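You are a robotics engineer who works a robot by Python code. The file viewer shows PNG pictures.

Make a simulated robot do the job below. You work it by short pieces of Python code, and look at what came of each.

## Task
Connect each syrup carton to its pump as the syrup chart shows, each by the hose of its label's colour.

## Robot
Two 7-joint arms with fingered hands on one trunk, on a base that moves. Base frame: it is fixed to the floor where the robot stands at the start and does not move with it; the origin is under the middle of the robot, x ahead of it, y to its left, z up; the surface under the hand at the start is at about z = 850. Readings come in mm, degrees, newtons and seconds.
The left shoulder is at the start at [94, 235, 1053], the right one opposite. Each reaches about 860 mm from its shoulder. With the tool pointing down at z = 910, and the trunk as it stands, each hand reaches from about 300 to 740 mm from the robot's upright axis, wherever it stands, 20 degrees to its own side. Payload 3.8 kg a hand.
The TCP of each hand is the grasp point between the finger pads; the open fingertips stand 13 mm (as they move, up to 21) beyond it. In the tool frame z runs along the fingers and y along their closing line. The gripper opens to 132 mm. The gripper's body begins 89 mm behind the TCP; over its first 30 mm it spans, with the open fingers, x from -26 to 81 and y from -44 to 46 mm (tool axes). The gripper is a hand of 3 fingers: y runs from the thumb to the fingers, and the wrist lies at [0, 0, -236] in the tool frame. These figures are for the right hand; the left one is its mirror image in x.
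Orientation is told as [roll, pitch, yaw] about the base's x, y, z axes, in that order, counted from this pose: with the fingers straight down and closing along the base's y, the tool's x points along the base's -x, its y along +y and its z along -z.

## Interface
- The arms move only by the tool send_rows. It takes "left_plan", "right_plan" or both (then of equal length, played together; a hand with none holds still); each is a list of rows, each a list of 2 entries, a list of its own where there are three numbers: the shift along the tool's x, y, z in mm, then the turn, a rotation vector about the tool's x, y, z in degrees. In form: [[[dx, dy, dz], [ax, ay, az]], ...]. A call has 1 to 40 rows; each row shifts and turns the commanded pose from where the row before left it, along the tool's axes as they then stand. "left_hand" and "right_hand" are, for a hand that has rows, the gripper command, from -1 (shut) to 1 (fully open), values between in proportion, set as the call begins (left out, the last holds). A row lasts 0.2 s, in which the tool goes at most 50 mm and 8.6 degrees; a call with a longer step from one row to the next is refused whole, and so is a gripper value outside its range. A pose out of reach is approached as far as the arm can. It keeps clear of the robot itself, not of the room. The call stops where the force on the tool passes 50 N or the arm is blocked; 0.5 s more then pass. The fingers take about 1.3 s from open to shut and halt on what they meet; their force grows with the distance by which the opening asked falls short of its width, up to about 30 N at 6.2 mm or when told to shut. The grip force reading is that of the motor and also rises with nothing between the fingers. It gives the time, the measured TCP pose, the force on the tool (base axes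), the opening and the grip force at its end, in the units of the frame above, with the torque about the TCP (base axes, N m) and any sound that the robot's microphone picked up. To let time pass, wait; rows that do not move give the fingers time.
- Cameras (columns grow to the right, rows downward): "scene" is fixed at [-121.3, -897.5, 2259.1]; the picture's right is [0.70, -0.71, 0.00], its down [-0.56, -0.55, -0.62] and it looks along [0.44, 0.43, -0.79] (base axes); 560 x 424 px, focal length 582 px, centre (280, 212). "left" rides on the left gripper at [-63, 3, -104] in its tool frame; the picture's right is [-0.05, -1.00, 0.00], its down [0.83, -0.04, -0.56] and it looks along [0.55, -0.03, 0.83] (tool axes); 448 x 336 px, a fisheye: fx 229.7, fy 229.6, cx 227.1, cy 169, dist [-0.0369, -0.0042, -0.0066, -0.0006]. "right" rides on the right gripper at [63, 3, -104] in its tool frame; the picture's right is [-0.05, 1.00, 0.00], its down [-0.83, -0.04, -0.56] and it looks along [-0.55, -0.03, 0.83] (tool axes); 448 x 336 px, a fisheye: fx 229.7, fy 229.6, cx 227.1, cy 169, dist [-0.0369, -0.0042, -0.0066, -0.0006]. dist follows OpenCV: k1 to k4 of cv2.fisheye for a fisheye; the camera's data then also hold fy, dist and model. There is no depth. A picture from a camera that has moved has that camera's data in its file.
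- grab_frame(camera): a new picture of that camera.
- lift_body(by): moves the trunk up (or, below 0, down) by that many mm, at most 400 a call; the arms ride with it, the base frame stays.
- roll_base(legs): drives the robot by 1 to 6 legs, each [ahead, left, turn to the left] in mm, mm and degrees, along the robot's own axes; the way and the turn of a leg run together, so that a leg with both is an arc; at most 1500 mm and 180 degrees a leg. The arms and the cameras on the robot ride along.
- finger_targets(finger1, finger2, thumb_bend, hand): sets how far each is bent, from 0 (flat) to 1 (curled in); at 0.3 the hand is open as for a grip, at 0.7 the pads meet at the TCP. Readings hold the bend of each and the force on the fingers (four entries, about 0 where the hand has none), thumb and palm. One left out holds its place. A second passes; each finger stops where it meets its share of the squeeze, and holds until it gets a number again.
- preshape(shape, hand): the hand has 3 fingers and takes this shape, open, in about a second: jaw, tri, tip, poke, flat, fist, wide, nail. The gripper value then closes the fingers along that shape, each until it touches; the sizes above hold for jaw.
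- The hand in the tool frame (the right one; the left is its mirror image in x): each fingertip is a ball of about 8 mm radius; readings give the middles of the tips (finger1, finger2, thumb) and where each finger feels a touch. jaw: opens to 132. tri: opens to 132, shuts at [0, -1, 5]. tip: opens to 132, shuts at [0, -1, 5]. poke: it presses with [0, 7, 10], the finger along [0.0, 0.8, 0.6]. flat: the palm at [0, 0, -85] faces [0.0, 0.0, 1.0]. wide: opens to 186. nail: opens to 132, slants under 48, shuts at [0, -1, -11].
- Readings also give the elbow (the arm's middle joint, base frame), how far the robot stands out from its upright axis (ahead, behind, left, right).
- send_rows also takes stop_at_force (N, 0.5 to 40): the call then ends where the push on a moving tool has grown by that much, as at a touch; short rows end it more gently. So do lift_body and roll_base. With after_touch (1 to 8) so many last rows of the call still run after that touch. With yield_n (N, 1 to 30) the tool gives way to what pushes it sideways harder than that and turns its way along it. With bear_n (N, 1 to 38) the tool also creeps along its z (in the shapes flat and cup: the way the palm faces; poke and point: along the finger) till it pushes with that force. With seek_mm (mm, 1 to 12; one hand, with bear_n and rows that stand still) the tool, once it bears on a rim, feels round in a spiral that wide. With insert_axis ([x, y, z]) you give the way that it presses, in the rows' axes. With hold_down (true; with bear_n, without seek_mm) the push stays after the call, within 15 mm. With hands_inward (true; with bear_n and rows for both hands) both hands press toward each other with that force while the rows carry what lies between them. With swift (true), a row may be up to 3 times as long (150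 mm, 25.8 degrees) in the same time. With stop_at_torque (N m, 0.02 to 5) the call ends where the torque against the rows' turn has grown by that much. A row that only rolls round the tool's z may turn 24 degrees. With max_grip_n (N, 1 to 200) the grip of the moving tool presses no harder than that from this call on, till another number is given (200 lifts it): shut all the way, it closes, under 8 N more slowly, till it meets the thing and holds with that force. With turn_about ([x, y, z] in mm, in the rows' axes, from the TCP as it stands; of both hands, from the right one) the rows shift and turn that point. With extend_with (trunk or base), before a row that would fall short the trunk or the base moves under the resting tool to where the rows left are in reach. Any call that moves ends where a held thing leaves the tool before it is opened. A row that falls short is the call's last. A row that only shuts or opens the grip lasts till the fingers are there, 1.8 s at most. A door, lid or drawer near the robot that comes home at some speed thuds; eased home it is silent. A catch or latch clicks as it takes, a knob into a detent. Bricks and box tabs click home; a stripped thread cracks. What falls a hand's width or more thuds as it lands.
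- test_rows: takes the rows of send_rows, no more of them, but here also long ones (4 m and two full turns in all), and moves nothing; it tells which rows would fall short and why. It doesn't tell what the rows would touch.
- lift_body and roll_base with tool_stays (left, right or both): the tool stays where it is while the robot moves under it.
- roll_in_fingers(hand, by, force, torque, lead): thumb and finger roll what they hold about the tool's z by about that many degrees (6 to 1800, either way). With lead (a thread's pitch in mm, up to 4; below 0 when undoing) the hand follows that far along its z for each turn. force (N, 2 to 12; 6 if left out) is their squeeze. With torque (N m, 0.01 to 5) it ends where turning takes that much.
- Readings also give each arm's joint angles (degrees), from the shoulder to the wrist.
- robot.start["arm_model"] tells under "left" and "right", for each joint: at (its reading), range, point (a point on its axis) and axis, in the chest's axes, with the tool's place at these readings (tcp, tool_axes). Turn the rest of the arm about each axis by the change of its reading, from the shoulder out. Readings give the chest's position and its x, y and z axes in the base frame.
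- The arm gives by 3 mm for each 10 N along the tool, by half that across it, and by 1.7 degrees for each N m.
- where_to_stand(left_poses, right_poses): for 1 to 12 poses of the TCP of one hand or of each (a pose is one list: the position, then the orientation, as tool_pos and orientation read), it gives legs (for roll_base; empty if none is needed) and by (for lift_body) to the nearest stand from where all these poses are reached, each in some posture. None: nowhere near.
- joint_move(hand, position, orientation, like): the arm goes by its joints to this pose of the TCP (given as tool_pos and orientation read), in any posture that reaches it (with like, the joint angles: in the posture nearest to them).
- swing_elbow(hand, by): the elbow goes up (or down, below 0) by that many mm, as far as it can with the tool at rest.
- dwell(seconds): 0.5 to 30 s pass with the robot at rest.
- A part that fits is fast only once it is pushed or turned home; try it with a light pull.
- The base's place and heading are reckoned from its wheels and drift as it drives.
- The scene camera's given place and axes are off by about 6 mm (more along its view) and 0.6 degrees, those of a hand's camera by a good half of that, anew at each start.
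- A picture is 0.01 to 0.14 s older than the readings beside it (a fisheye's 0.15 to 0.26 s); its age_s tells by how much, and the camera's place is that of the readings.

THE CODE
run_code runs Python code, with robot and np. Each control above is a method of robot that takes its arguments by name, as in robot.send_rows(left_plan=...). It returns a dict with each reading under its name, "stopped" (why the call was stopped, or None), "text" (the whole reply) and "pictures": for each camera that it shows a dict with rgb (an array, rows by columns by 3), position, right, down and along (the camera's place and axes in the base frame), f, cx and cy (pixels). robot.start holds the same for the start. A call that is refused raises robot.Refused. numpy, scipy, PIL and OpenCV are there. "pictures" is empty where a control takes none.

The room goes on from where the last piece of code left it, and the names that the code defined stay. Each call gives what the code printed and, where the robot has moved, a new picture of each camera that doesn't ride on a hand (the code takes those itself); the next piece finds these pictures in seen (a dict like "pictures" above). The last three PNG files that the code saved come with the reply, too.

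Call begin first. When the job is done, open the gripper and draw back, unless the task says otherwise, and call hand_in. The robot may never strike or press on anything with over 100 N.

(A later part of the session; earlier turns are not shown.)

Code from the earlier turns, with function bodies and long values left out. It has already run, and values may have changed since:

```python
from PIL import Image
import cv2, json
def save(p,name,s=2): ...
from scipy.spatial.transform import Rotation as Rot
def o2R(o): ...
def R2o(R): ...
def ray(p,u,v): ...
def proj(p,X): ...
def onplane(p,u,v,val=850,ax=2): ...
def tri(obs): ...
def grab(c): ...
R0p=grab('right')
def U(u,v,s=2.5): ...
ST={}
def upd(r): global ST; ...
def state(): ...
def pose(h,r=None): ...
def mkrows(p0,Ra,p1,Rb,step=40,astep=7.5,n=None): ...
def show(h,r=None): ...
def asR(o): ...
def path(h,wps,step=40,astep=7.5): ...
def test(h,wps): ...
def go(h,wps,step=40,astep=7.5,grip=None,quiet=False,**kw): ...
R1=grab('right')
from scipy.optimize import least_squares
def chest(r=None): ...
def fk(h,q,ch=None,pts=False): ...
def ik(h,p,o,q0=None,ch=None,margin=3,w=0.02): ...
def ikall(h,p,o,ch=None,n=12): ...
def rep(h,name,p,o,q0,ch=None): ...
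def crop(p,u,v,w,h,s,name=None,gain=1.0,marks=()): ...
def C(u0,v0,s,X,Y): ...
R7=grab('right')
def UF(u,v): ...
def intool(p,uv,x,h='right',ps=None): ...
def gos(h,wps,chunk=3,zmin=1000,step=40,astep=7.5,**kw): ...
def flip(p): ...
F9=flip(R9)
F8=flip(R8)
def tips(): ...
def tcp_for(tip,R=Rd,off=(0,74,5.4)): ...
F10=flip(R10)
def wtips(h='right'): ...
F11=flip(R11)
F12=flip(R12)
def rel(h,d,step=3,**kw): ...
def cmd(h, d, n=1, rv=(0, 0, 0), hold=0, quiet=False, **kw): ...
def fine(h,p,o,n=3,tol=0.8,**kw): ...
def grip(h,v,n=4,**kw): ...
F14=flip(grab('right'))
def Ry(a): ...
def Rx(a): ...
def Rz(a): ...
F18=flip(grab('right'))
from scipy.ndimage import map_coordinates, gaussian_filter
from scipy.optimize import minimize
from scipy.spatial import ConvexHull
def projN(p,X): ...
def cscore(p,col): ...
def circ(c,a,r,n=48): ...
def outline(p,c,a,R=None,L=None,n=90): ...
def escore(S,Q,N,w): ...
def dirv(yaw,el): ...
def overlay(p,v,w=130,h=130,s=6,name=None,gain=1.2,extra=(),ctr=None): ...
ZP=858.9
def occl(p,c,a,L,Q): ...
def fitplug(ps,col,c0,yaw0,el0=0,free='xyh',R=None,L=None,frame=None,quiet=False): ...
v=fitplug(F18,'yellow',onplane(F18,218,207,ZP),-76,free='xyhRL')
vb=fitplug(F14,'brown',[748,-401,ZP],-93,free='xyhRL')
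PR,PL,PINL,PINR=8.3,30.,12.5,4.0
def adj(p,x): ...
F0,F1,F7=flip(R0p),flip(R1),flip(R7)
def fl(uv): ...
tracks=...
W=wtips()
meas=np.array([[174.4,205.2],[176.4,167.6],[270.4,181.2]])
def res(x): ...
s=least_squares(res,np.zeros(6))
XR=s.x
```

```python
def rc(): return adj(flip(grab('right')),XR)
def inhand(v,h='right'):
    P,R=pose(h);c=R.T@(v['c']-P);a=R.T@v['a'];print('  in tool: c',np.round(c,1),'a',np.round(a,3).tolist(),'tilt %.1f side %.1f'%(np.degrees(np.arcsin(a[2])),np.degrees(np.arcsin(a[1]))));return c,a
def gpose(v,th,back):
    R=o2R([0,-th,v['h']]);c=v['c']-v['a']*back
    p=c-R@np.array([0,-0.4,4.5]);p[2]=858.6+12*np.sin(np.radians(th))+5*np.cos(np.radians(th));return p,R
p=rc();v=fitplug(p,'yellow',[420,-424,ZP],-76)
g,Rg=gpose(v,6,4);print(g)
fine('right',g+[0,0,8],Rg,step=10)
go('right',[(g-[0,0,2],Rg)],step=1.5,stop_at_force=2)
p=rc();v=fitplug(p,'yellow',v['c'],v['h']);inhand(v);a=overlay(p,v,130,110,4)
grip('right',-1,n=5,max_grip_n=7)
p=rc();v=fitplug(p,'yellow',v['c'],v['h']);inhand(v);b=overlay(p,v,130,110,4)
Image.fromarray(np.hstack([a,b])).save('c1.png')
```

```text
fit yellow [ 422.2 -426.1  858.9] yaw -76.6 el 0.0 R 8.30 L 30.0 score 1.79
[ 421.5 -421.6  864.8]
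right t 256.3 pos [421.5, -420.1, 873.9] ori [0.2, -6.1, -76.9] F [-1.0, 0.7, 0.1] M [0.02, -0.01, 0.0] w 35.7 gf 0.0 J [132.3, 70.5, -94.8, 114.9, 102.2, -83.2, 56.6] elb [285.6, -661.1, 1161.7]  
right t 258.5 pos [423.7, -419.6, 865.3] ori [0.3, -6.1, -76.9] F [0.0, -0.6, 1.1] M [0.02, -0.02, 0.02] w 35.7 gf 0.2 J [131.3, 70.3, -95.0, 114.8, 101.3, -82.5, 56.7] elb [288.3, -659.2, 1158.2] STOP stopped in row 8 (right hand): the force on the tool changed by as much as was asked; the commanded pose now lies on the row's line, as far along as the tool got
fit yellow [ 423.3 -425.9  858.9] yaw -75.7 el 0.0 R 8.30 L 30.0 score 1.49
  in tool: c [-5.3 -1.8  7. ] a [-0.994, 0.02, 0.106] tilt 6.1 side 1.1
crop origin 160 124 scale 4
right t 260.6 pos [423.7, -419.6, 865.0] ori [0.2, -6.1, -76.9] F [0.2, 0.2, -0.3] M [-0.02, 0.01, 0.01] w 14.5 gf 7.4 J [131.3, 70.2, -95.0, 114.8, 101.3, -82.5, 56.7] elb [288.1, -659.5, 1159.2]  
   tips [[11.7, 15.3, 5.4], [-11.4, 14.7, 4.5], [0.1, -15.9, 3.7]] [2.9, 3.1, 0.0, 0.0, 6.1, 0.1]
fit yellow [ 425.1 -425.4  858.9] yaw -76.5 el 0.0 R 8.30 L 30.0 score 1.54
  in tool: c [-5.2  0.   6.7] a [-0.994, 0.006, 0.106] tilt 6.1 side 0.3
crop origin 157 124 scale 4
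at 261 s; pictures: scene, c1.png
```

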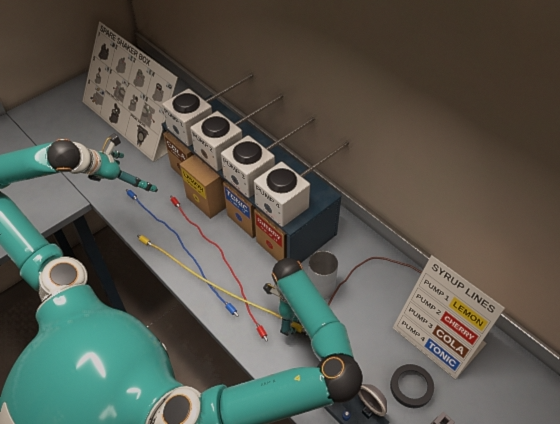

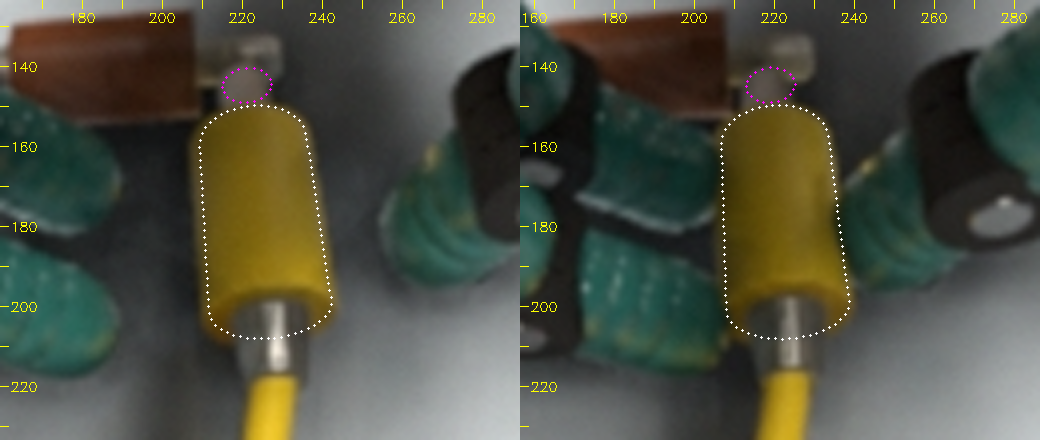

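```python
PR=8.9;ZP=859.4
def refit(col,c,a,free='xyzhe',h='right',quiet=True):
    P,R=pose(h);cw=P+R@c;aw=R@a;p=rc()
    v=fitplug(p,col,cw,np.degrees(np.arctan2(aw[1],aw[0])),np.degrees(np.arcsin(aw[2])),free=free,quiet=quiet);return p,v
cH,aH=inhand(v)
cmd('right',[0,0,12],3,hold=1)
ims=[]
for i in range(7):
    p,v=refit('yellow',cH,aH);print(ST['time_s'],ST['right_grip_width'],ST['right_fingertips'],np.round(projN(p,v['c'])[0],1),end='');cH,aH=inhand(v)
    if i in(0,3,6):ims.append(overlay(p,v,100,100,4))
    upd(robot.dwell(seconds=10))
    if ST['stopped'] or ST['right_grip_width']<8: print(ST['stopped']);break
Image.fromarray(np.hstack(ims)).save('c1.png')
```

```text
in tool: c [-5.2  0.   6.7] a [-0.994, 0.006, 0.106] tilt 6.1 side 0.3
right t 261.6 pos [424.2, -420.5, 879.4] ori [0.3, -6.1, -76.9] F [-0.1, -0.4, 0.0] M [0.01, -0.02, -0.03] w 14.5 gf 6.9 J [132.3, 70.6, -94.1, 114.4, 102.6, -84.0, 56.2] elb [284.3, -659.1, 1162.9]  
   mean F None fing [3.0, 3.1, 0.0, 0.0, 6.1, 0.1] 
261.6 14.5 [[11.7, 15.3, 5.4], [-11.4, 14.7, 4.5], [0.1, -15.9, 3.7]] [221.5 179.5]  in tool: c [-4.6  0.2  8.8] a [-1.0, 0.027, 0.015] tilt 0.9 side 1.5
crop origin 171 130 scale 4
271.6 13.0 [[11.7, 15.3, 5.4], [-11.4, 14.7, 4.5], [0.2, -16.1, 3.8]] [221.8 179.9]  in tool: c [-5.   0.1  9.8] a [-0.998, 0.028, -0.054] tilt -3.1 side 1.6
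281.6 12.6 [[11.7, 15.3, 5.4], [-11.6, 15.6, 5.9], [0.2, -15.4, 4.0]] [221.9 179.6]  in tool: c [-5.2 -0.   9.8] a [-1.0, -0.002, 0.002] tilt 0.1 side -0.1
291.6 13.3 [[11.7, 15.3, 5.4], [-11.8, 14.4, 5.1], [0.2, -15.4, 4.0]] [221.9 179.6]  in tool: c [-4.8 -0.6 10.8] a [-1.0, 0.031, -0.005] tilt -0.3 side 1.8
crop origin 172 130 scale 4
301.6 12.6 [[12.1, 13.6, 5.8], [-11.8, 14.4, 5.1], [0.6, -16.6, 4.2]] [222.3 180.2]  in tool: c [-4.5 -0.8 11.2] a [-0.995, 0.041, -0.089] tilt -5.1 side 2.3
311.6 13.1 [[12.1, 15.2, 5.7], [-11.8, 14.4, 5.1], [0.2, -14.7, 4.9]] [221.7 180.1]  in tool: c [-4.9 -0.5 11.6] a [-0.992, 0.031, -0.126] tilt -7.3 side 1.8
321.6 13.1 [[12.1, 15.2, 5.7], [-11.8, 14.4, 5.1], [0.2, -14.7, 4.9]] [221.6 180.2]  in tool: c [-4.7 -0.4 11.4] a [-0.991, 0.034, -0.126] tilt -7.3 side 2.0
crop origin 172 130 scale 4
at 332 s; pictures: scene, c1.png
```

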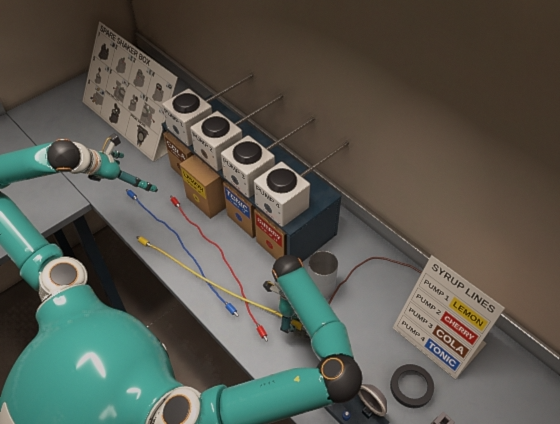

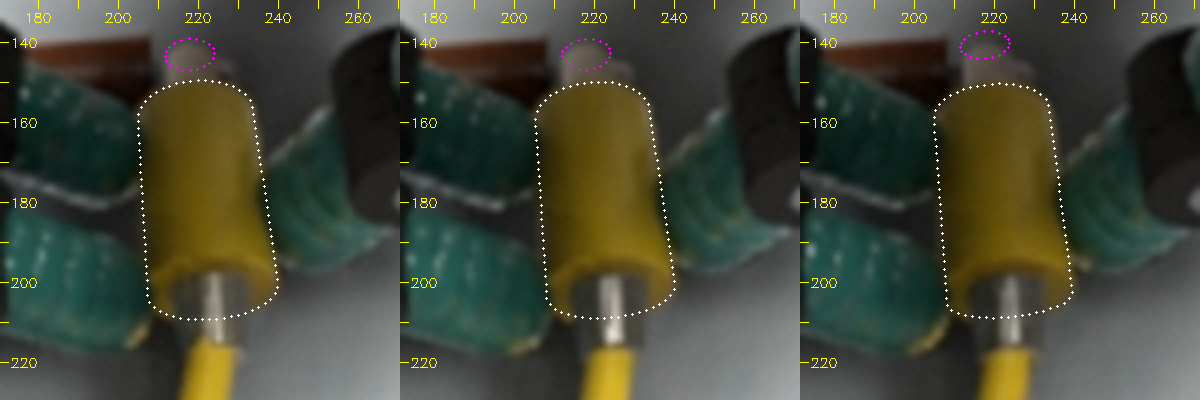

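```python
P,R=pose('right')
go('right',[(P+[-14,22,0],None)],step=8)
rel('right',[0,0,-18],step=2,stop_at_force=2)
grip('right',-0.45)
cmd('right',[0,0,50],3)
F19=rc();save(F19,'right.png',2)
gos('right',[([400,-400,1020],[0,-15,-30]),([400,-380,1050],[0,-20,0])],zmin=1020)
gos('left',[([370,230,1150],[0,-45,30])],zmin=1040)
```

```text
right t 332.7 pos [410.5, -398.2, 877.0] ori [0.0, -5.8, -76.4] F [0.0, -0.5, -0.2] M [-0.01, 0.02, 0.0] w 13.1 gf 6.9 J [132.5, 67.9, -93.3, 116.2, 103.0, -83.7, 60.3] elb [293.4, -649.0, 1164.8]  
right t 334.9 pos [409.5, -399.6, 865.5] ori [0.0, -5.8, -76.4] F [0.8, -1.2, 0.5] M [-0.01, 0.01, -0.03] w 12.9 gf 7.5 J [131.3, 67.7, -93.6, 116.6, 101.7, -82.7, 60.8] elb [293.9, -648.9, 1155.9] STOP stopped in row 8 (right hand): the force on the tool changed by as much as was asked; the commanded pose now lies on the row's line, as far along as the tool got
right t 337.1 pos [409.8, -399.5, 865.9] ori [0.1, -5.7, -76.4] F [0.3, 0.2, 0.8] M [0.02, 0.0, 0.02] w 36.5 gf 0.0 J [131.3, 67.8, -93.6, 116.6, 101.7, -82.7, 60.8] elb [296.0, -647.5, 1159.6]  
   tips [[12.3, 29.8, 6.1], [-11.6, 27.1, 6.0], [0.5, -26.4, 3.9]] [1.1, 0.1, 0.0, 0.1, 0.0, 0.0]
right t 338.1 pos [409.4, -397.3, 916.1] ori [0.0, -5.8, -76.4] F [0.6, -0.4, -0.8] M [0.02, 0.01, 0.02] w 34.9 gf 0.0 J [135.4, 68.9, -90.0, 114.8, 107.0, -88.2, 59.0] elb [286.9, -652.2, 1177.0]  
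   mean F None fing [0.1, 0.0, 0.1, 0.1, 0.0, 0.0] 
right t 342.2 pos [401.4, -380.7, 1048.7] ori [-0.1, -20.0, 0.2] F [0.7, 0.4, 0.4] M [-0.02, 0.0, 0.0] w 34.9 gf 0.1 J [143.7, 74.1, -74.4, 120.3, 105.7, -94.6, -11.2] elb [253.0, -663.9, 1213.5]  
left t 344.2 pos [371.6, 231.4, 1148.5] ori [-0.3, -45.0, 30.0] F [0.7, 0.2, -0.3] M [0.03, 0.0, 0.02] w 131.9 gf 0.1 J [100.1, 128.6, -31.9, 120.6, -85.7, 89.9, -32.5] elb [-4.1, 291.4, 1183.5]
at 344 s; pictures: scene, right.png
```

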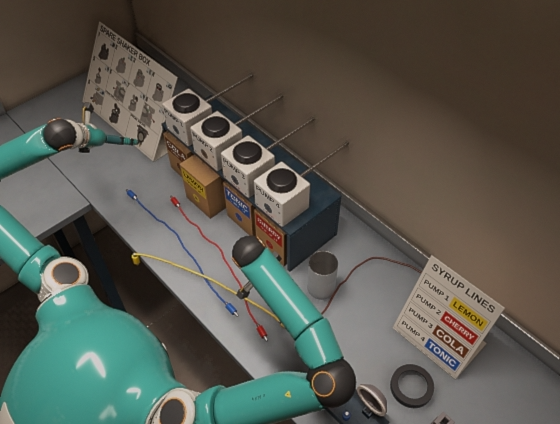

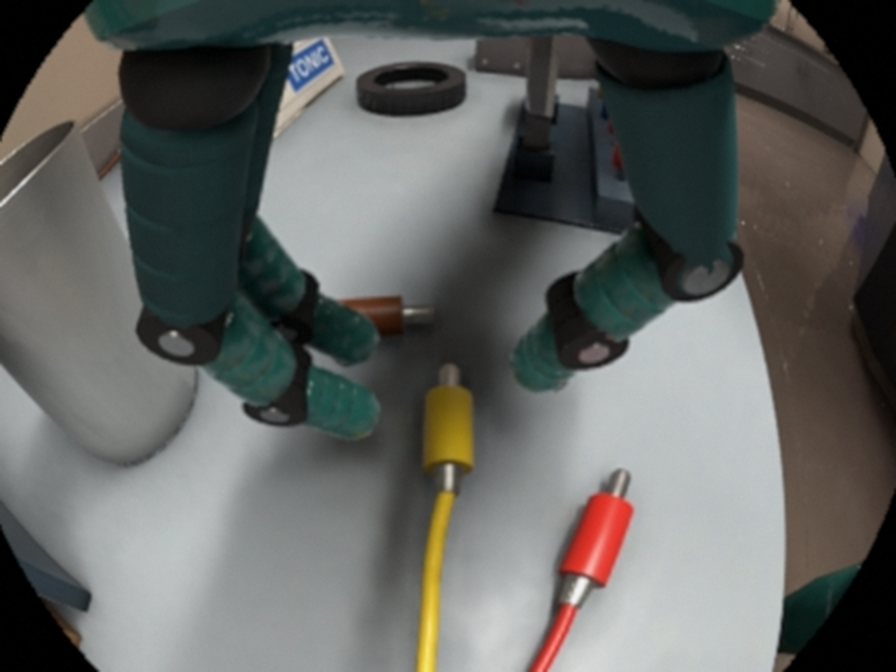

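```python
S=grab('scene');crop(S,170,270,160,110,6,'c1.png',1.3)
L6=grab('left');save(L6,'left.png',2.5)
```

```text
crop origin 90 215 scale 6
at 344 s; pictures: c1.png, left.png
```

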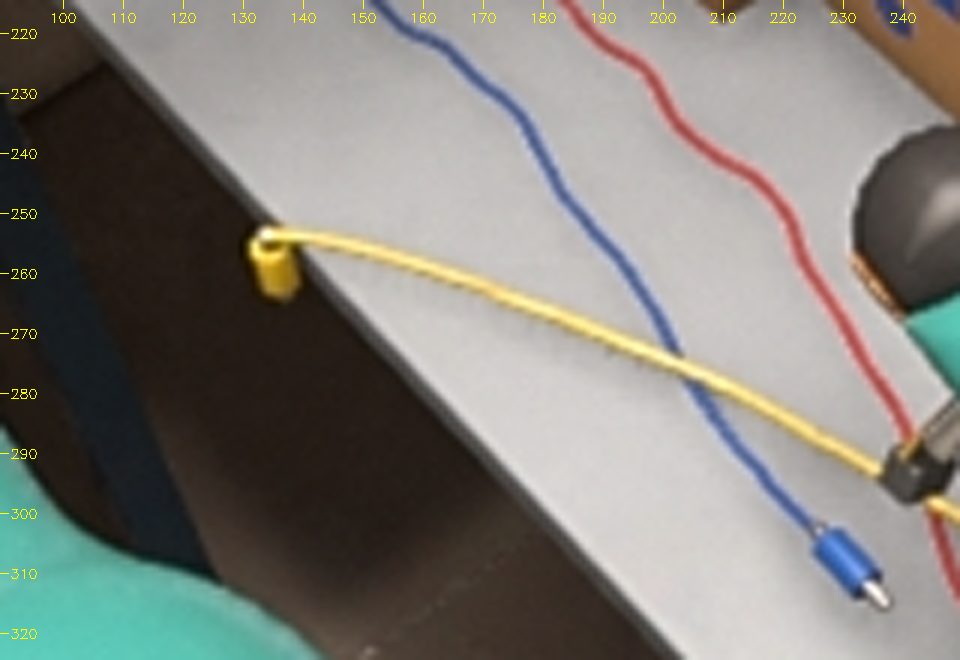

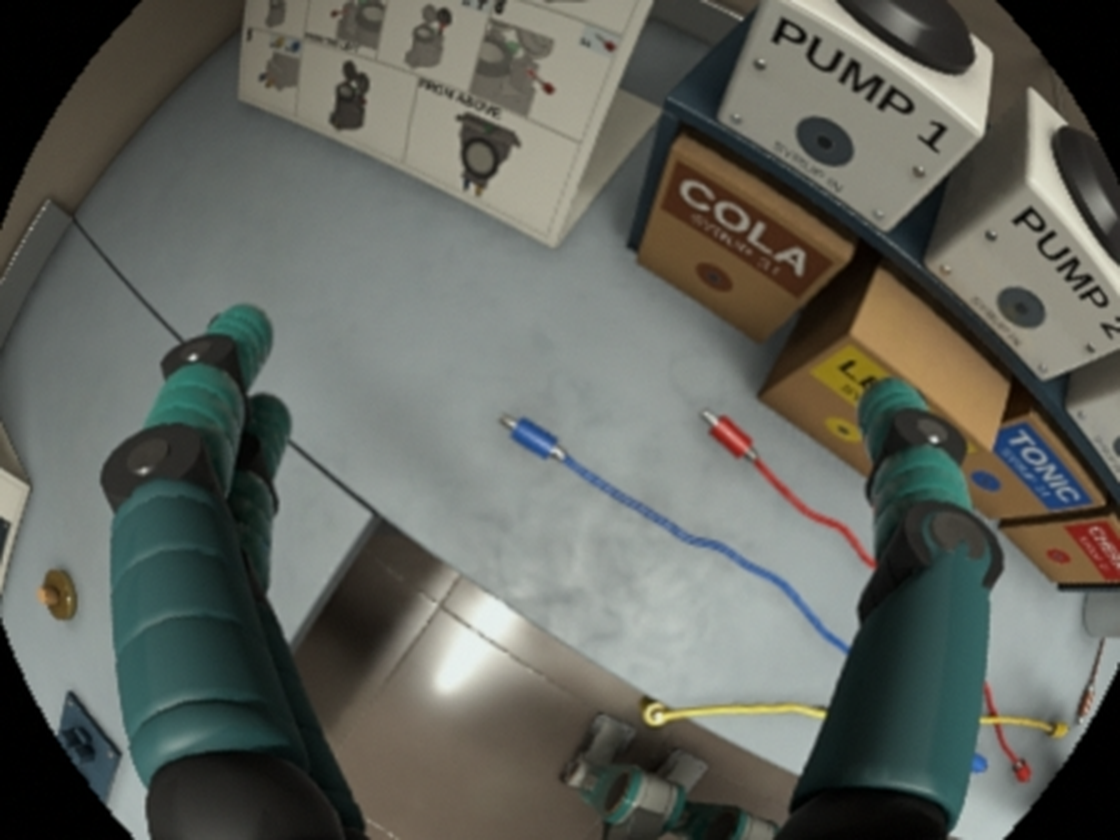

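```python
hp=[onplane(L6,*U(*uv),855) for uv in [(668,715),(720,711),(780,709),(820,713)]]
print(np.array(hp))
wp=[([370,-200,1020],[0,-10,50]),([320,-70,950],[0,0,112])]
test('right',wp+[([305,-40,866],[0,0,112]),([305,-40,930],[0,0,112]),([390,-40,930],[0,0,100])])
```

```text
[[276.1  70.5 855. ]
 [297.2  35.6 855. ]
 [319.7 -10.1 855. ]
 [331.1 -46.9 855. ]]
every row is in reach
right fingertips at the last pose, as now bent (base frame): [[366.0, -57.0, 925.0], [361.0, -34.0, 925.0], [416.0, -36.0, 927.0]]
at 344 s; pictures: scene
```

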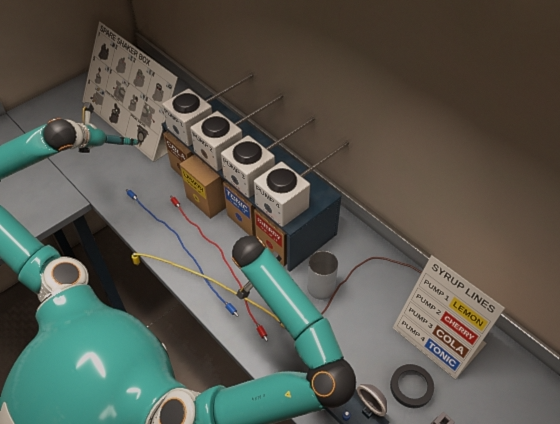

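```python
gos('right',[([370,-200,1020],[0,-10,50]),([325,-40,920],[0,0,112])],zmin=1000)
F20=rc();save(F20,'right.png',2.5)
```

```text
right t 350.4 pos [323.8, -41.2, 920.5] ori [0.1, 0.2, 112.1] F [0.1, 0.6, -0.3] M [0.01, 0.01, 0.03] w 34.9 gf 0.0 J [136.5, 10.2, -74.1, 76.4, 103.8, -92.0, -105.9] elb [326.8, -335.6, 1141.2]
at 350 s; pictures: scene, right.png
```

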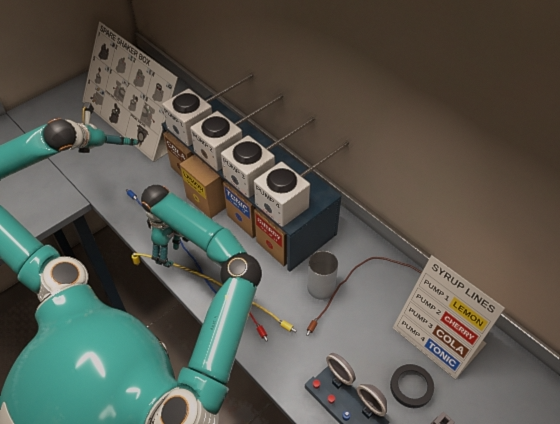

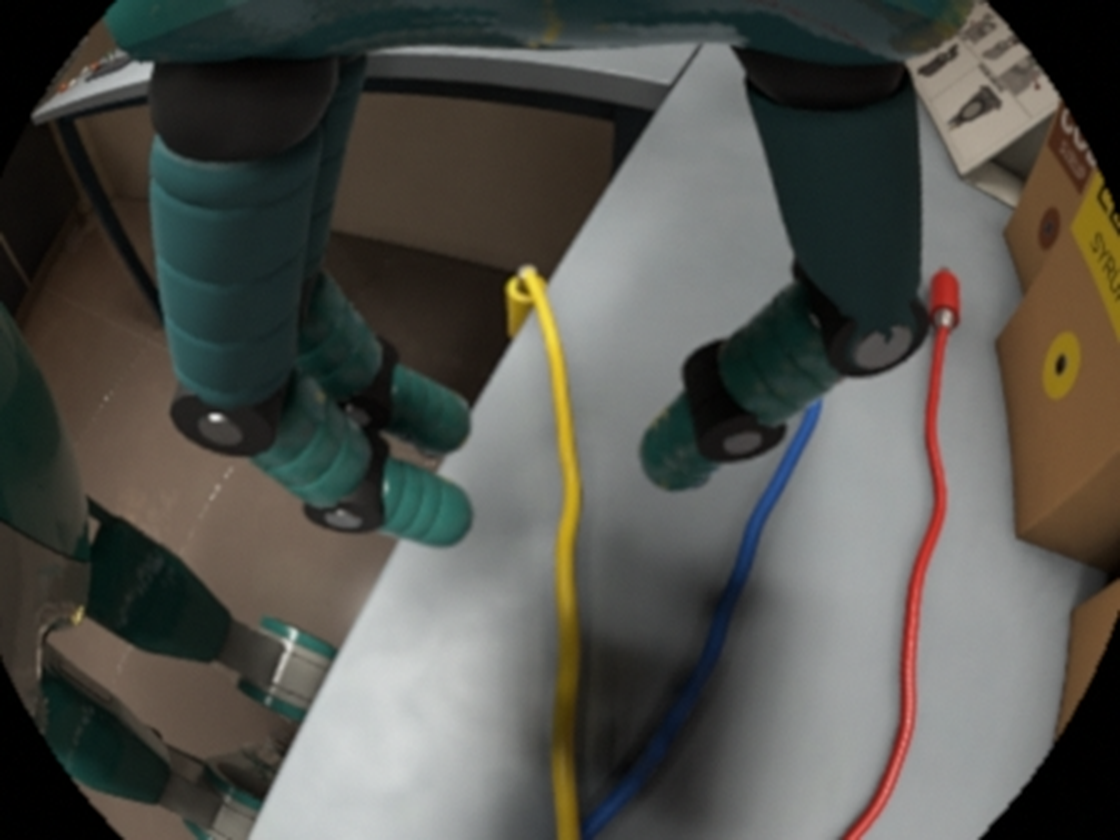

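```python
for uv in [(548,320),(562,400),(573,490),(565,560),(569,650)]: print(onplane(F20,*U(*uv),856))
hc=onplane(F20,*U(570,480),856)
fine('right',[hc[0],hc[1],885],[0,0,114],step=15)
F21=rc()
go('right',[([hc[0],hc[1],862],[0,0,114])],step=2,stop_at_force=2)
F22=rc();a=crop(F22,224,170,160,160,3.5,None,1.2)
grip('right',-1,n=6,max_grip_n=7)
F22=rc();b=crop(F22,224,170,160,160,3.5,None,1.2)
Image.fromarray(np.hstack([a,b])).save('c1.png')
```

```text
[287.5  52.2 856. ]
[305.6  15.9 856. ]
[320.7 -17.7 856. ]
[326.1 -42.1 856. ]
[336.6 -69.4 856. ]
right t 352.4 pos [317.8, -16.4, 883.9] ori [0.0, 0.2, 113.9] F [0.4, 0.1, 0.1] M [0.0, -0.02, 0.01] w 34.9 gf 0.0 J [134.3, 4.7, -75.8, 71.6, 100.8, -89.9, -108.1] elb [318.9, -313.2, 1115.5]  
right t 355.5 pos [320.6, -14.0, 863.7] ori [0.0, -0.3, 113.9] F [0.0, 1.3, 0.6] M [0.02, 0.01, -0.02] w 35.4 gf 0.1 J [134.0, 4.3, -77.9, 71.5, 100.8, -87.5, -108.4] elb [319.8, -313.0, 1106.4] STOP stopped in row 12 (right hand): the force on the tool changed by as much as was asked; the commanded pose now lies on the row's line, as far along as the tool got
crop origin 144 90 scale 3.5
right t 357.6 pos [320.3, -13.0, 865.5] ori [-0.1, -0.3, 114.5] F [-0.3, -0.6, 3.4] M [0.0, 0.03, -0.02] w 0.2 gf 7.2 J [134.0, 4.5, -77.8, 71.7, 100.7, -87.5, -108.8] elb [315.8, -312.2, 1106.3]  
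   tips [[12.2, 6.7, 6.2], [-12.2, 7.9, 7.5], [-0.1, -7.9, 5.5]] [0.0, 3.2, 0.1, 0.0, 0.5, 0.0]
crop origin 144 90 scale 3.5
at 358 s; pictures: scene, c1.png
```

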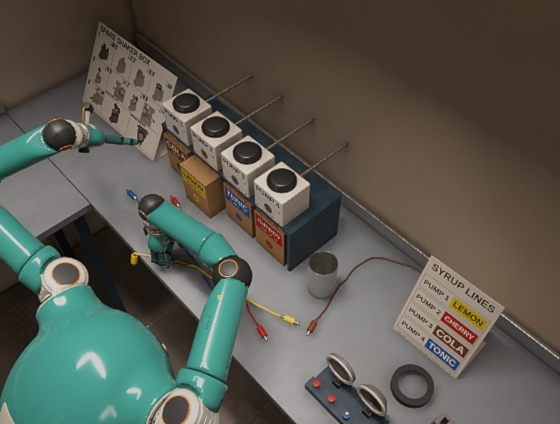

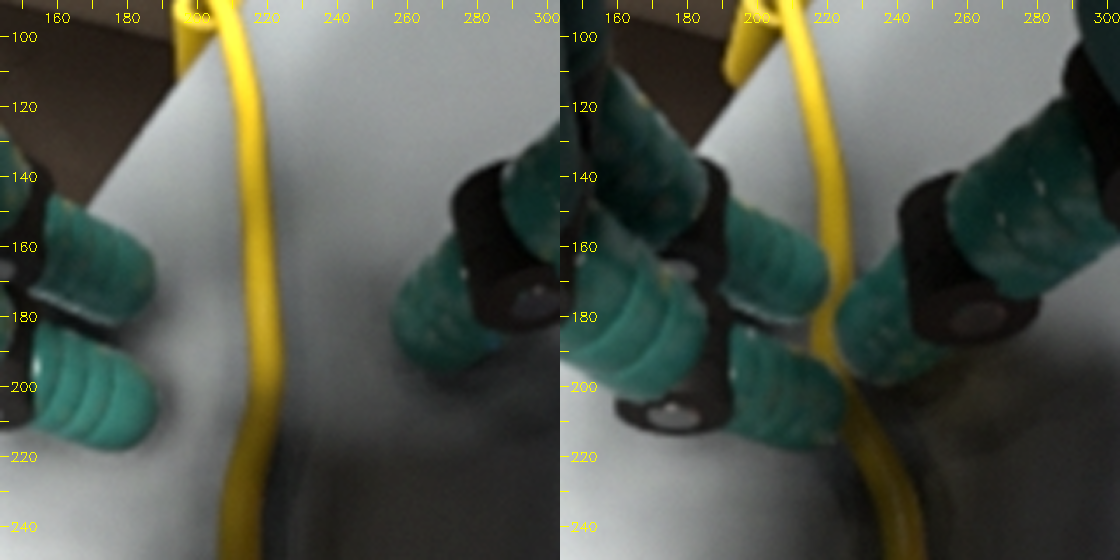

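```python
cmd('right',[10,-3,15],5,hold=1)
F22=rc();a=crop(F22,224,150,180,200,3,None,1.2)
cmd('right',[35,-10,25],8,hold=1)
F22=rc();b=crop(F22,224,150,180,200,3,None,1.2)
Image.fromarray(np.hstack([a,b])).save('c1.png')
```

```text
right t 359.3 pos [328.7, -16.6, 878.7] ori [-0.1, -0.3, 114.5] F [-0.8, -0.5, -1.2] M [-0.02, 0.01, 0.03] w 0.2 gf 7.0 J [134.7, 5.4, -76.7, 70.5, 101.3, -89.0, -110.5] elb [321.1, -316.3, 1114.0]  
   mean F None fing [0.0, 0.1, 0.0, 0.0, 0.0, 0.1] 
crop origin 134 50 scale 3
right t 361.3 pos [365.1, -27.5, 904.1] ori [0.0, -0.2, 114.5] F [0.7, -0.1, 0.1] M [0.0, 0.0, -0.01] w 0.2 gf 7.0 J [135.5, 6.9, -75.1, 64.8, 101.8, -92.1, -116.9] elb [320.8, -322.7, 1121.8]  
   mean F None fing [0.0, 0.0, 0.0, 0.0, 0.0, 0.0] 
crop origin 134 50 scale 3
at 361 s; pictures: scene, c1.png
```

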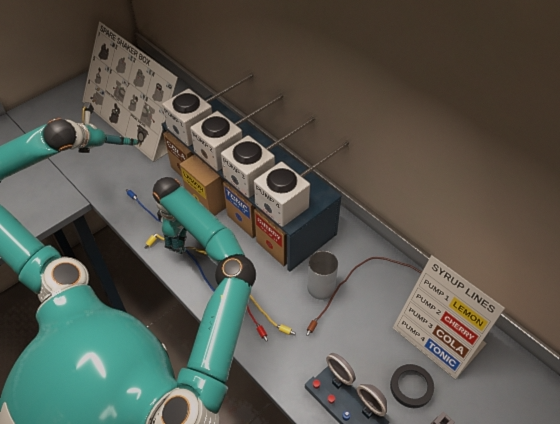

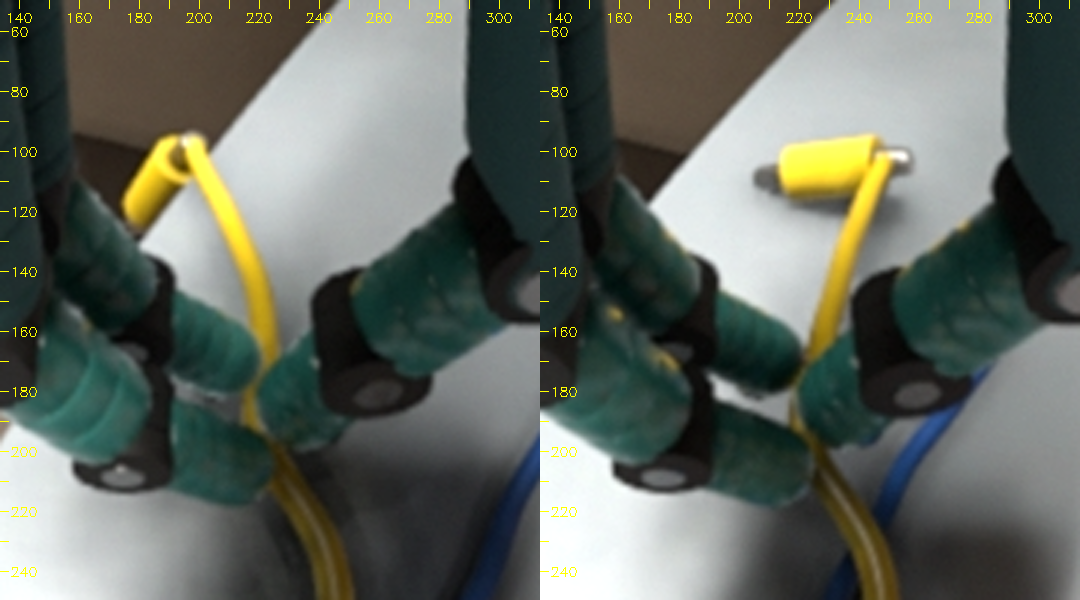

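```python
cmd('right',[14,-22,-18],8,hold=1)
F22=rc();a=crop(F22,224,150,180,200,3,None,1.2)
rel('right',[0,0,-16],step=3,stop_at_force=2)
grip('right',-0.45)
cmd('right',[0,0,45],3)
F22=rc();b=crop(F22,224,150,180,200,3,None,1.2)
Image.fromarray(np.hstack([a,b])).save('c1.png')
```

```text
right t 363.2 pos [380.0, -47.8, 885.8] ori [-0.1, -0.3, 114.5] F [-0.4, 0.6, -0.6] M [0.02, 0.02, 0.0] w 0.2 gf 6.5 J [132.5, 10.6, -76.0, 69.1, 100.1, -90.9, -117.2] elb [335.0, -344.0, 1111.4]  
   mean F None fing [0.1, 0.0, 0.1, 0.0, 0.0, 0.0] 
crop origin 134 50 scale 3
right t 364.7 pos [379.1, -47.7, 870.8] ori [-0.1, -0.2, 114.5] F [-0.1, -0.4, 1.6] M [-0.01, -0.02, -0.01] w 0.2 gf 6.4 J [132.1, 10.4, -78.0, 69.7, 100.3, -88.9, -117.0] elb [339.7, -345.9, 1107.8]  
right t 366.3 pos [379.3, -47.8, 870.4] ori [-0.1, -0.2, 114.5] F [-0.2, -0.8, 0.2] M [0.02, 0.02, -0.01] w 35.3 gf 0.1 J [132.1, 10.5, -78.0, 69.7, 100.3, -88.9, -117.0] elb [339.7, -345.9, 1107.8]  
   tips [[11.5, 26.4, 5.0], [-11.5, 25.9, 5.1], [0.0, -26.4, 4.5]] [0.0, 0.1, 0.0, 0.0, 0.1, 0.0]
right t 367.4 pos [378.9, -47.2, 914.4] ori [-0.1, -0.3, 114.5] F [0.1, 0.2, 0.9] M [0.0, 0.0, 0.01] w 35.3 gf 0.0 J [135.5, 10.8, -74.6, 67.4, 102.3, -93.2, -117.9] elb [329.0, -343.0, 1124.5]  
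   mean F None fing [0.0, 0.0, 0.0, 0.0, 0.0, 0.0] 
crop origin 134 50 scale 3
at 367 s; pictures: scene, c1.png
```

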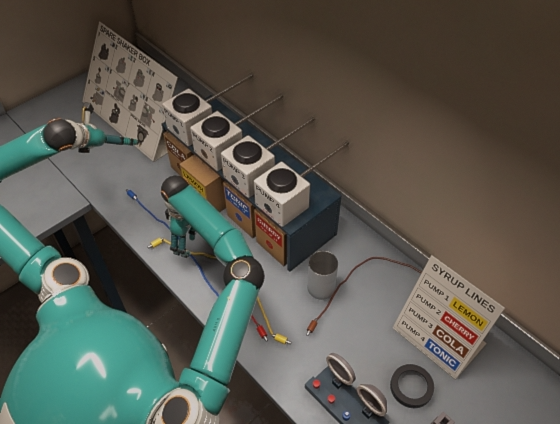

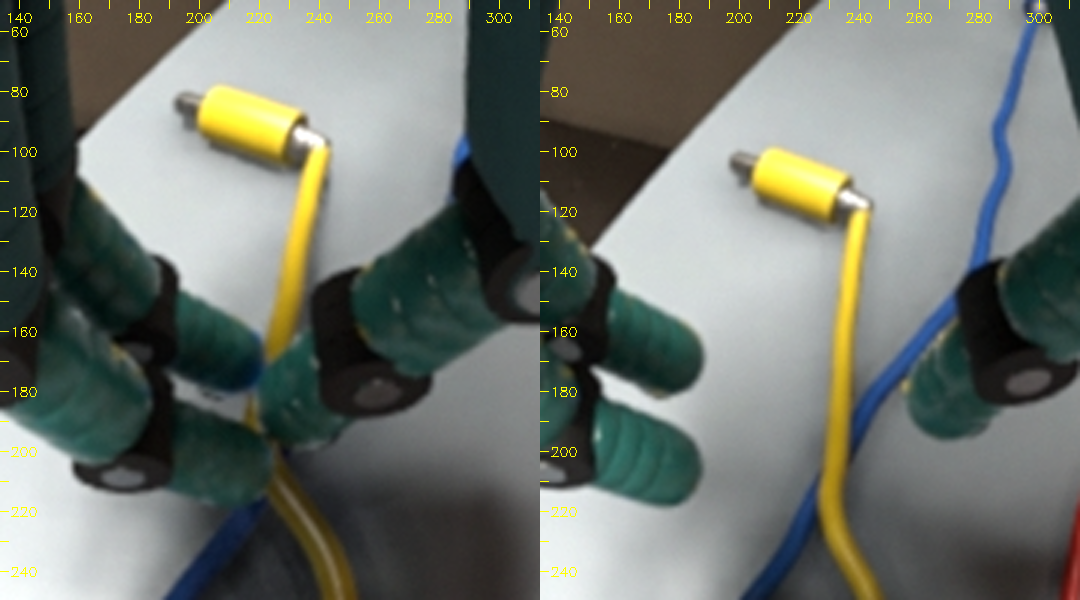

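```python
gos('right',[([380,-200,1000],[0,-8,85])],zmin=1000)
upd(robot.roll_base(legs=[[20,255,0]]));print(ST['robot x, y, heading']);show('right');show('left')
F23=rc();save(F23,'right.png',2.5)
```

```text
right t 369.5 pos [378.6, -199.6, 999.0] ori [0.1, -8.1, 84.5] F [0.7, 0.1, -0.8] M [-0.02, -0.01, -0.01] w 35.3 gf 0.1 J [134.5, 44.0, -68.4, 99.5, 111.2, -91.9, -85.9] elb [341.3, -521.7, 1171.5]  
[-30.0, 13.8, -0.4]
right t 372.4 pos [401.3, 49.4, 999.8] ori [0.2, -8.0, 84.3] F [-0.6, -0.3, 0.0] M [0.06, -0.01, 0.0] w 35.3 gf 0.1 J [134.6, 44.0, -68.4, 99.4, 111.2, -92.1, -86.1] elb [362.5, -272.0, 1171.8]  
left t 372.4 pos [397.0, 480.4, 1149.7] ori [0.0, -45.0, 29.6] F [-0.1, 0.5, -1.1] M [0.0, 0.01, -0.01] w 131.9 gf 0.1 J [100.8, 128.3, -32.1, 120.7, -85.9, 90.4, -32.6] elb [24.5, 538.6, 1180.3]
at 372 s; pictures: scene, right.png
```

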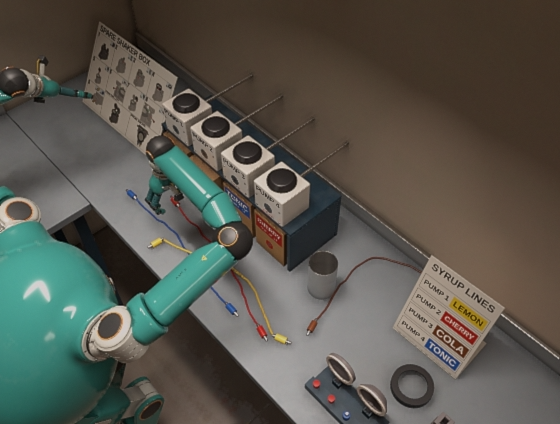

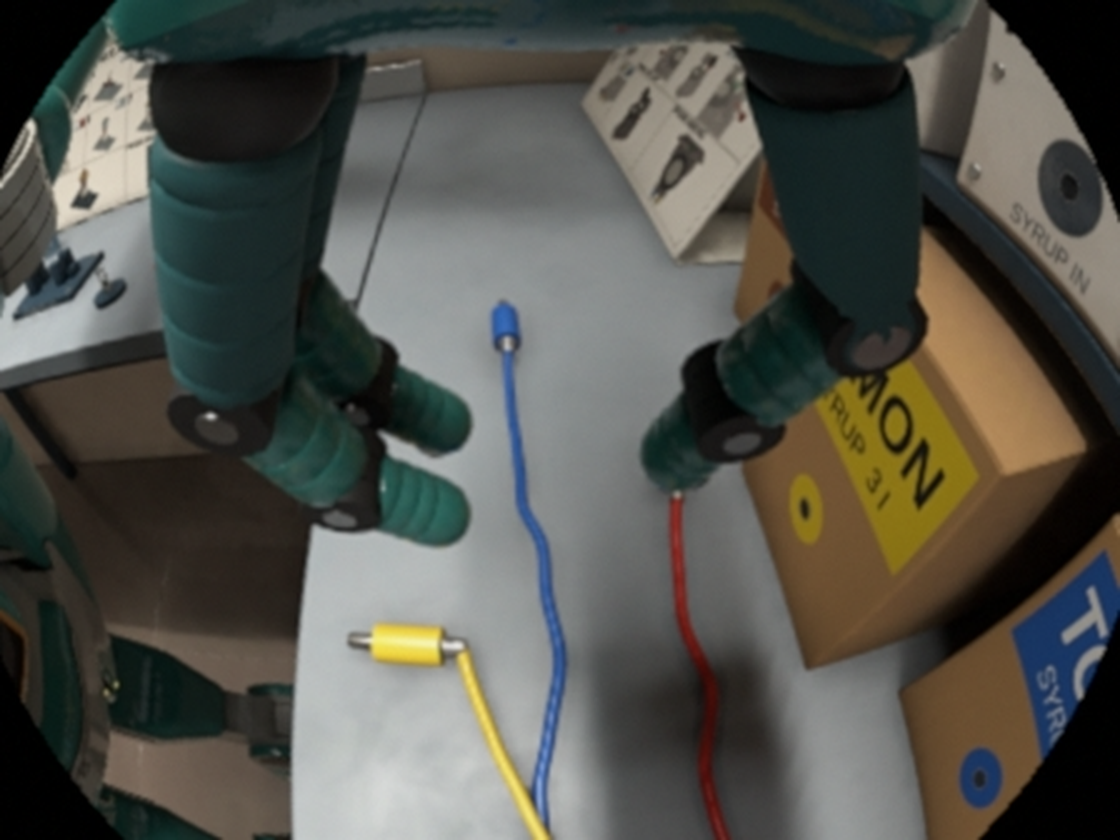

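```python
upd(robot.finger_targets(finger1=0.3,finger2=0.3,thumb_bend=1.0,hand='right'))
orr=[15,-3,-5];Rr=o2R(orr)
wp=[([410,50,990],[8,-5,40]),(tcp_for([450,130,930],Rr),orr)]
test('right',wp+[(tcp_for([476,143,870],Rr),orr),(tcp_for([450,160,870],Rr),orr)])
gos('right',wp,zmin=1000);tips()
F24=rc();save(F24,'right.png',2.5)
```

```text
every row is in reach
right fingertips at the last pose, as now bent (base frame): [[436.0, 133.0, 860.0], [459.0, 131.0, 861.0], [443.0, 84.0, 861.0]]
right t 378.7 pos [444.2, 58.8, 917.0] ori [15.2, -3.1, -5.1] F [-0.3, 0.2, -0.7] M [-0.03, -0.02, 0.0] w 51.3 gf 0.1 J [132.4, 47.6, -81.8, 103.4, 104.6, -71.6, -1.3] elb [364.8, -292.8, 1152.6]  
[[11.5, 73.9, 5.5], [-11.9, 73.6, 5.1], [-0.3, 26.8, -39.6]] [0.3, 0.3, 1.0] None
at 379 s; pictures: scene, right.png
```

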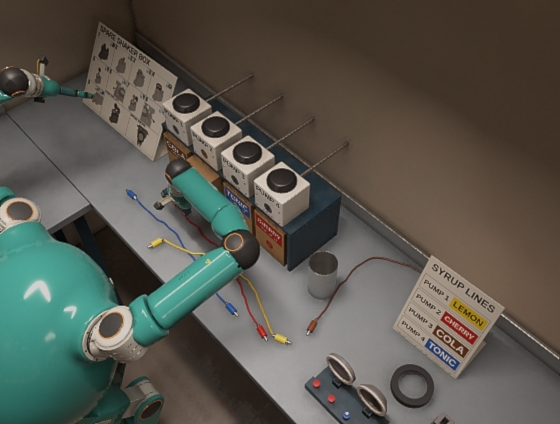

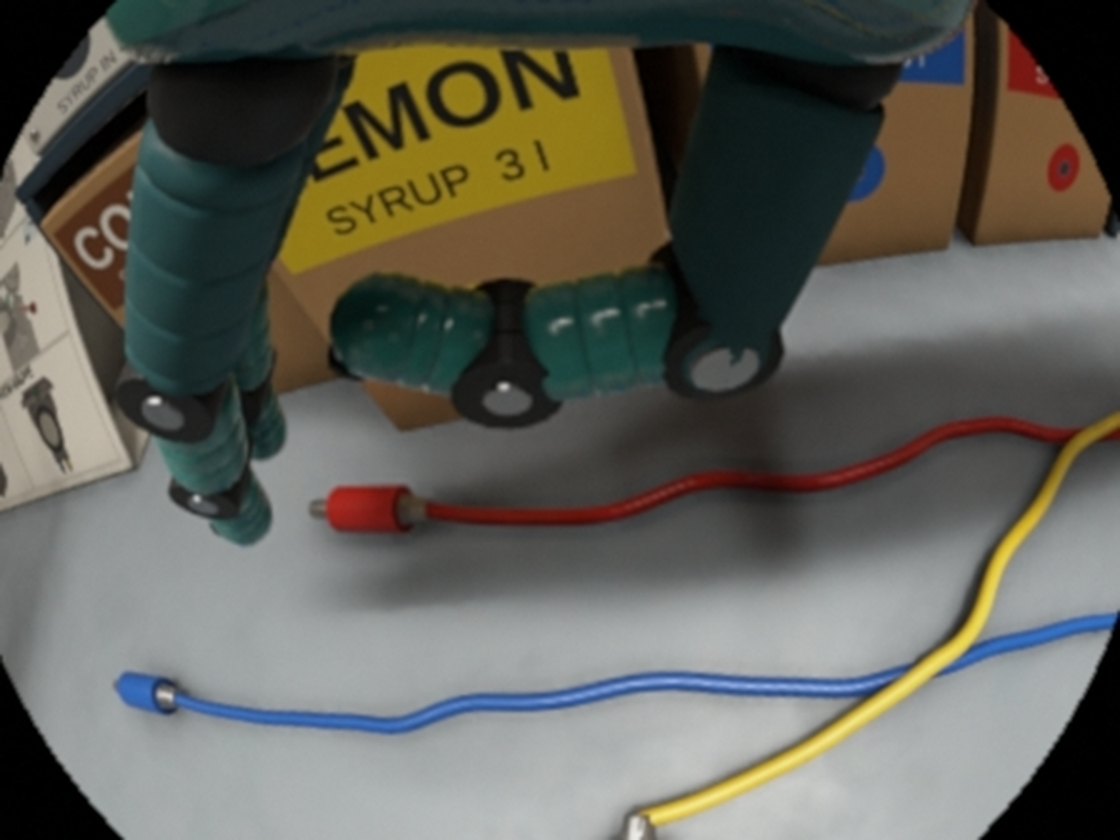

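```python
v=fitplug(F24,'red',onplane(F24,*U(368,508),ZP),80)
print('lemon corner',onplane(F24,*U(401,430),850.5),'blue',onplane(F24,*U(143,693),ZP))
orr=[15,-3,-8];Rr=o2R(orr)
c=v['c'].copy();c[2]=886
fine('right',tcp_for(c,Rr),orr,step=12,stop_at_force=3)
rel('right',[0,0,-20],step=2,stop_at_force=2)
print(wtips(),ST['right_finger forces'])
cmd('right',[0,0,-3],2,hold=3)
F25=rc();crop(F25,110,200,220,160,4,'c1.png',1.2)
```

```text
fit red [479.4 141.8 859.4] yaw 75.7 el 0.0 R 8.90 L 30.0 score 2.57
lemon corner [520.2 135.1 850.5] blue [410.2 269.6 859.4]
right t 382.3 pos [470.8, 71.3, 871.8] ori [14.7, -3.2, -8.1] F [0.5, 0.3, 0.2] M [0.01, -0.03, 0.01] w 51.3 gf 0.1 J [128.3, 43.1, -85.2, 98.0, 99.6, -68.1, -0.3] elb [374.9, -273.4, 1129.5]  
right t 384.5 pos [469.5, 69.0, 856.9] ori [14.7, -3.2, -8.1] F [0.2, 0.2, 0.1] M [-0.02, 0.02, 0.01] w 52.8 gf 0.1 J [127.0, 43.0, -85.7, 98.7, 98.0, -67.1, 0.2] elb [376.1, -275.9, 1121.9] STOP stopped in row 9 (right hand): the force on the tool changed by as much as was asked; the commanded pose now lies on the row's line, as far along as the tool got
[[467.9 146.9 872.1]
 [490.7 139.2 871.3]
 [469.5  85.  902. ]] [0.0, 0.0, 0.0, 0.1, 0.0, 0.1]
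right t 386.0 pos [468.7, 70.2, 856.6] ori [14.9, -3.3, -8.1] F [-0.8, -0.2, 1.3] M [0.15, -0.01, 0.06] w 52.1 gf 0.9 J [126.8, 43.0, -85.7, 98.8, 97.9, -66.9, 0.2] elb [375.1, -277.1, 1121.4]  
   mean F [-0.39, -0.17, 1.42] fing [1.8, 0.0, 0.1, 0.0, 0.0, 0.0] 
crop origin 0 120 scale 4
at 386 s; pictures: scene, c1.png
```

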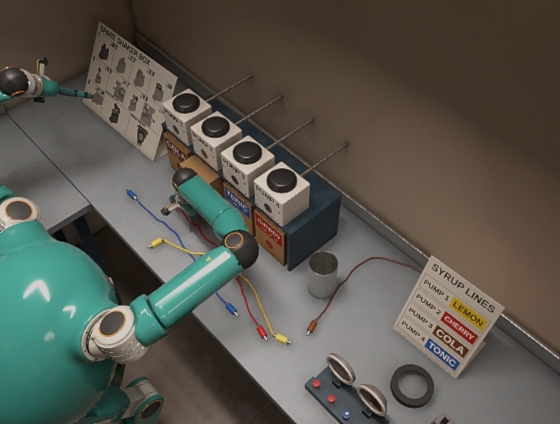

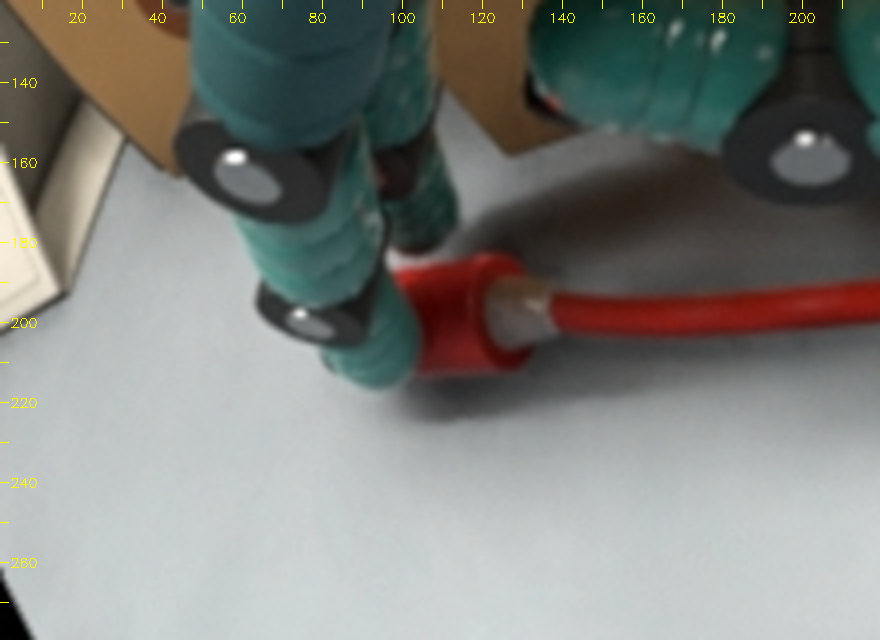

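```python
cmd('right',[-1.5,0,-3],2,hold=3)
cmd('right',[-29,12,0],10,hold=2)
print(wtips())
F25=rc();a=crop(F25,110,200,200,160,3,None,1.2)
for i in range(2):
    cmd('right',[0,0,20],4,quiet=True)
F25=rc();b=crop(F25,110,200,200,160,3,None,1.2)
Image.fromarray(np.hstack([a,b])).save('c1.png');show('right')
```

```text
right t 387.6 pos [468.8, 69.7, 853.3] ori [14.9, -3.3, -8.2] F [1.6, 0.0, 1.8] M [0.15, -0.04, -0.07] w 53.5 gf 0.6 J [126.5, 42.9, -85.9, 99.1, 97.4, -66.6, 0.8] elb [376.1, -276.1, 1118.3]  
   mean F [0.24, -0.55, 1.52] fing [0.3, 1.8, 0.1, 0.0, 0.0, 0.0] 
right t 390.4 pos [440.4, 80.1, 853.4] ori [14.7, -3.2, -8.1] F [1.8, -0.6, -0.4] M [0.04, 0.01, -0.04] w 53.3 gf 0.5 J [127.4, 41.9, -85.7, 103.5, 95.8, -66.5, 6.7] elb [376.5, -269.3, 1124.9]  
   mean F [0.22, -0.15, 0.38] fing [0.1, 0.2, 0.0, 0.0, 0.1, 0.1] 
[[438.5 158.6 872. ]
 [461.7 150.6 869.2]
 [440.4  96.1 898.5]]
crop origin 10 120 scale 3
crop origin 10 120 scale 3
right t 392.8 pos [440.4, 80.8, 893.6] ori [14.7, -3.2, -8.1] F [1.2, 0.6, 0.3] M [-0.01, 0.02, 0.01] w 55.0 gf 0.0 J [130.1, 42.9, -83.3, 102.4, 99.9, -69.7, 5.1] elb [371.1, -273.0, 1145.9]
at 393 s; pictures: scene, c1.png
```

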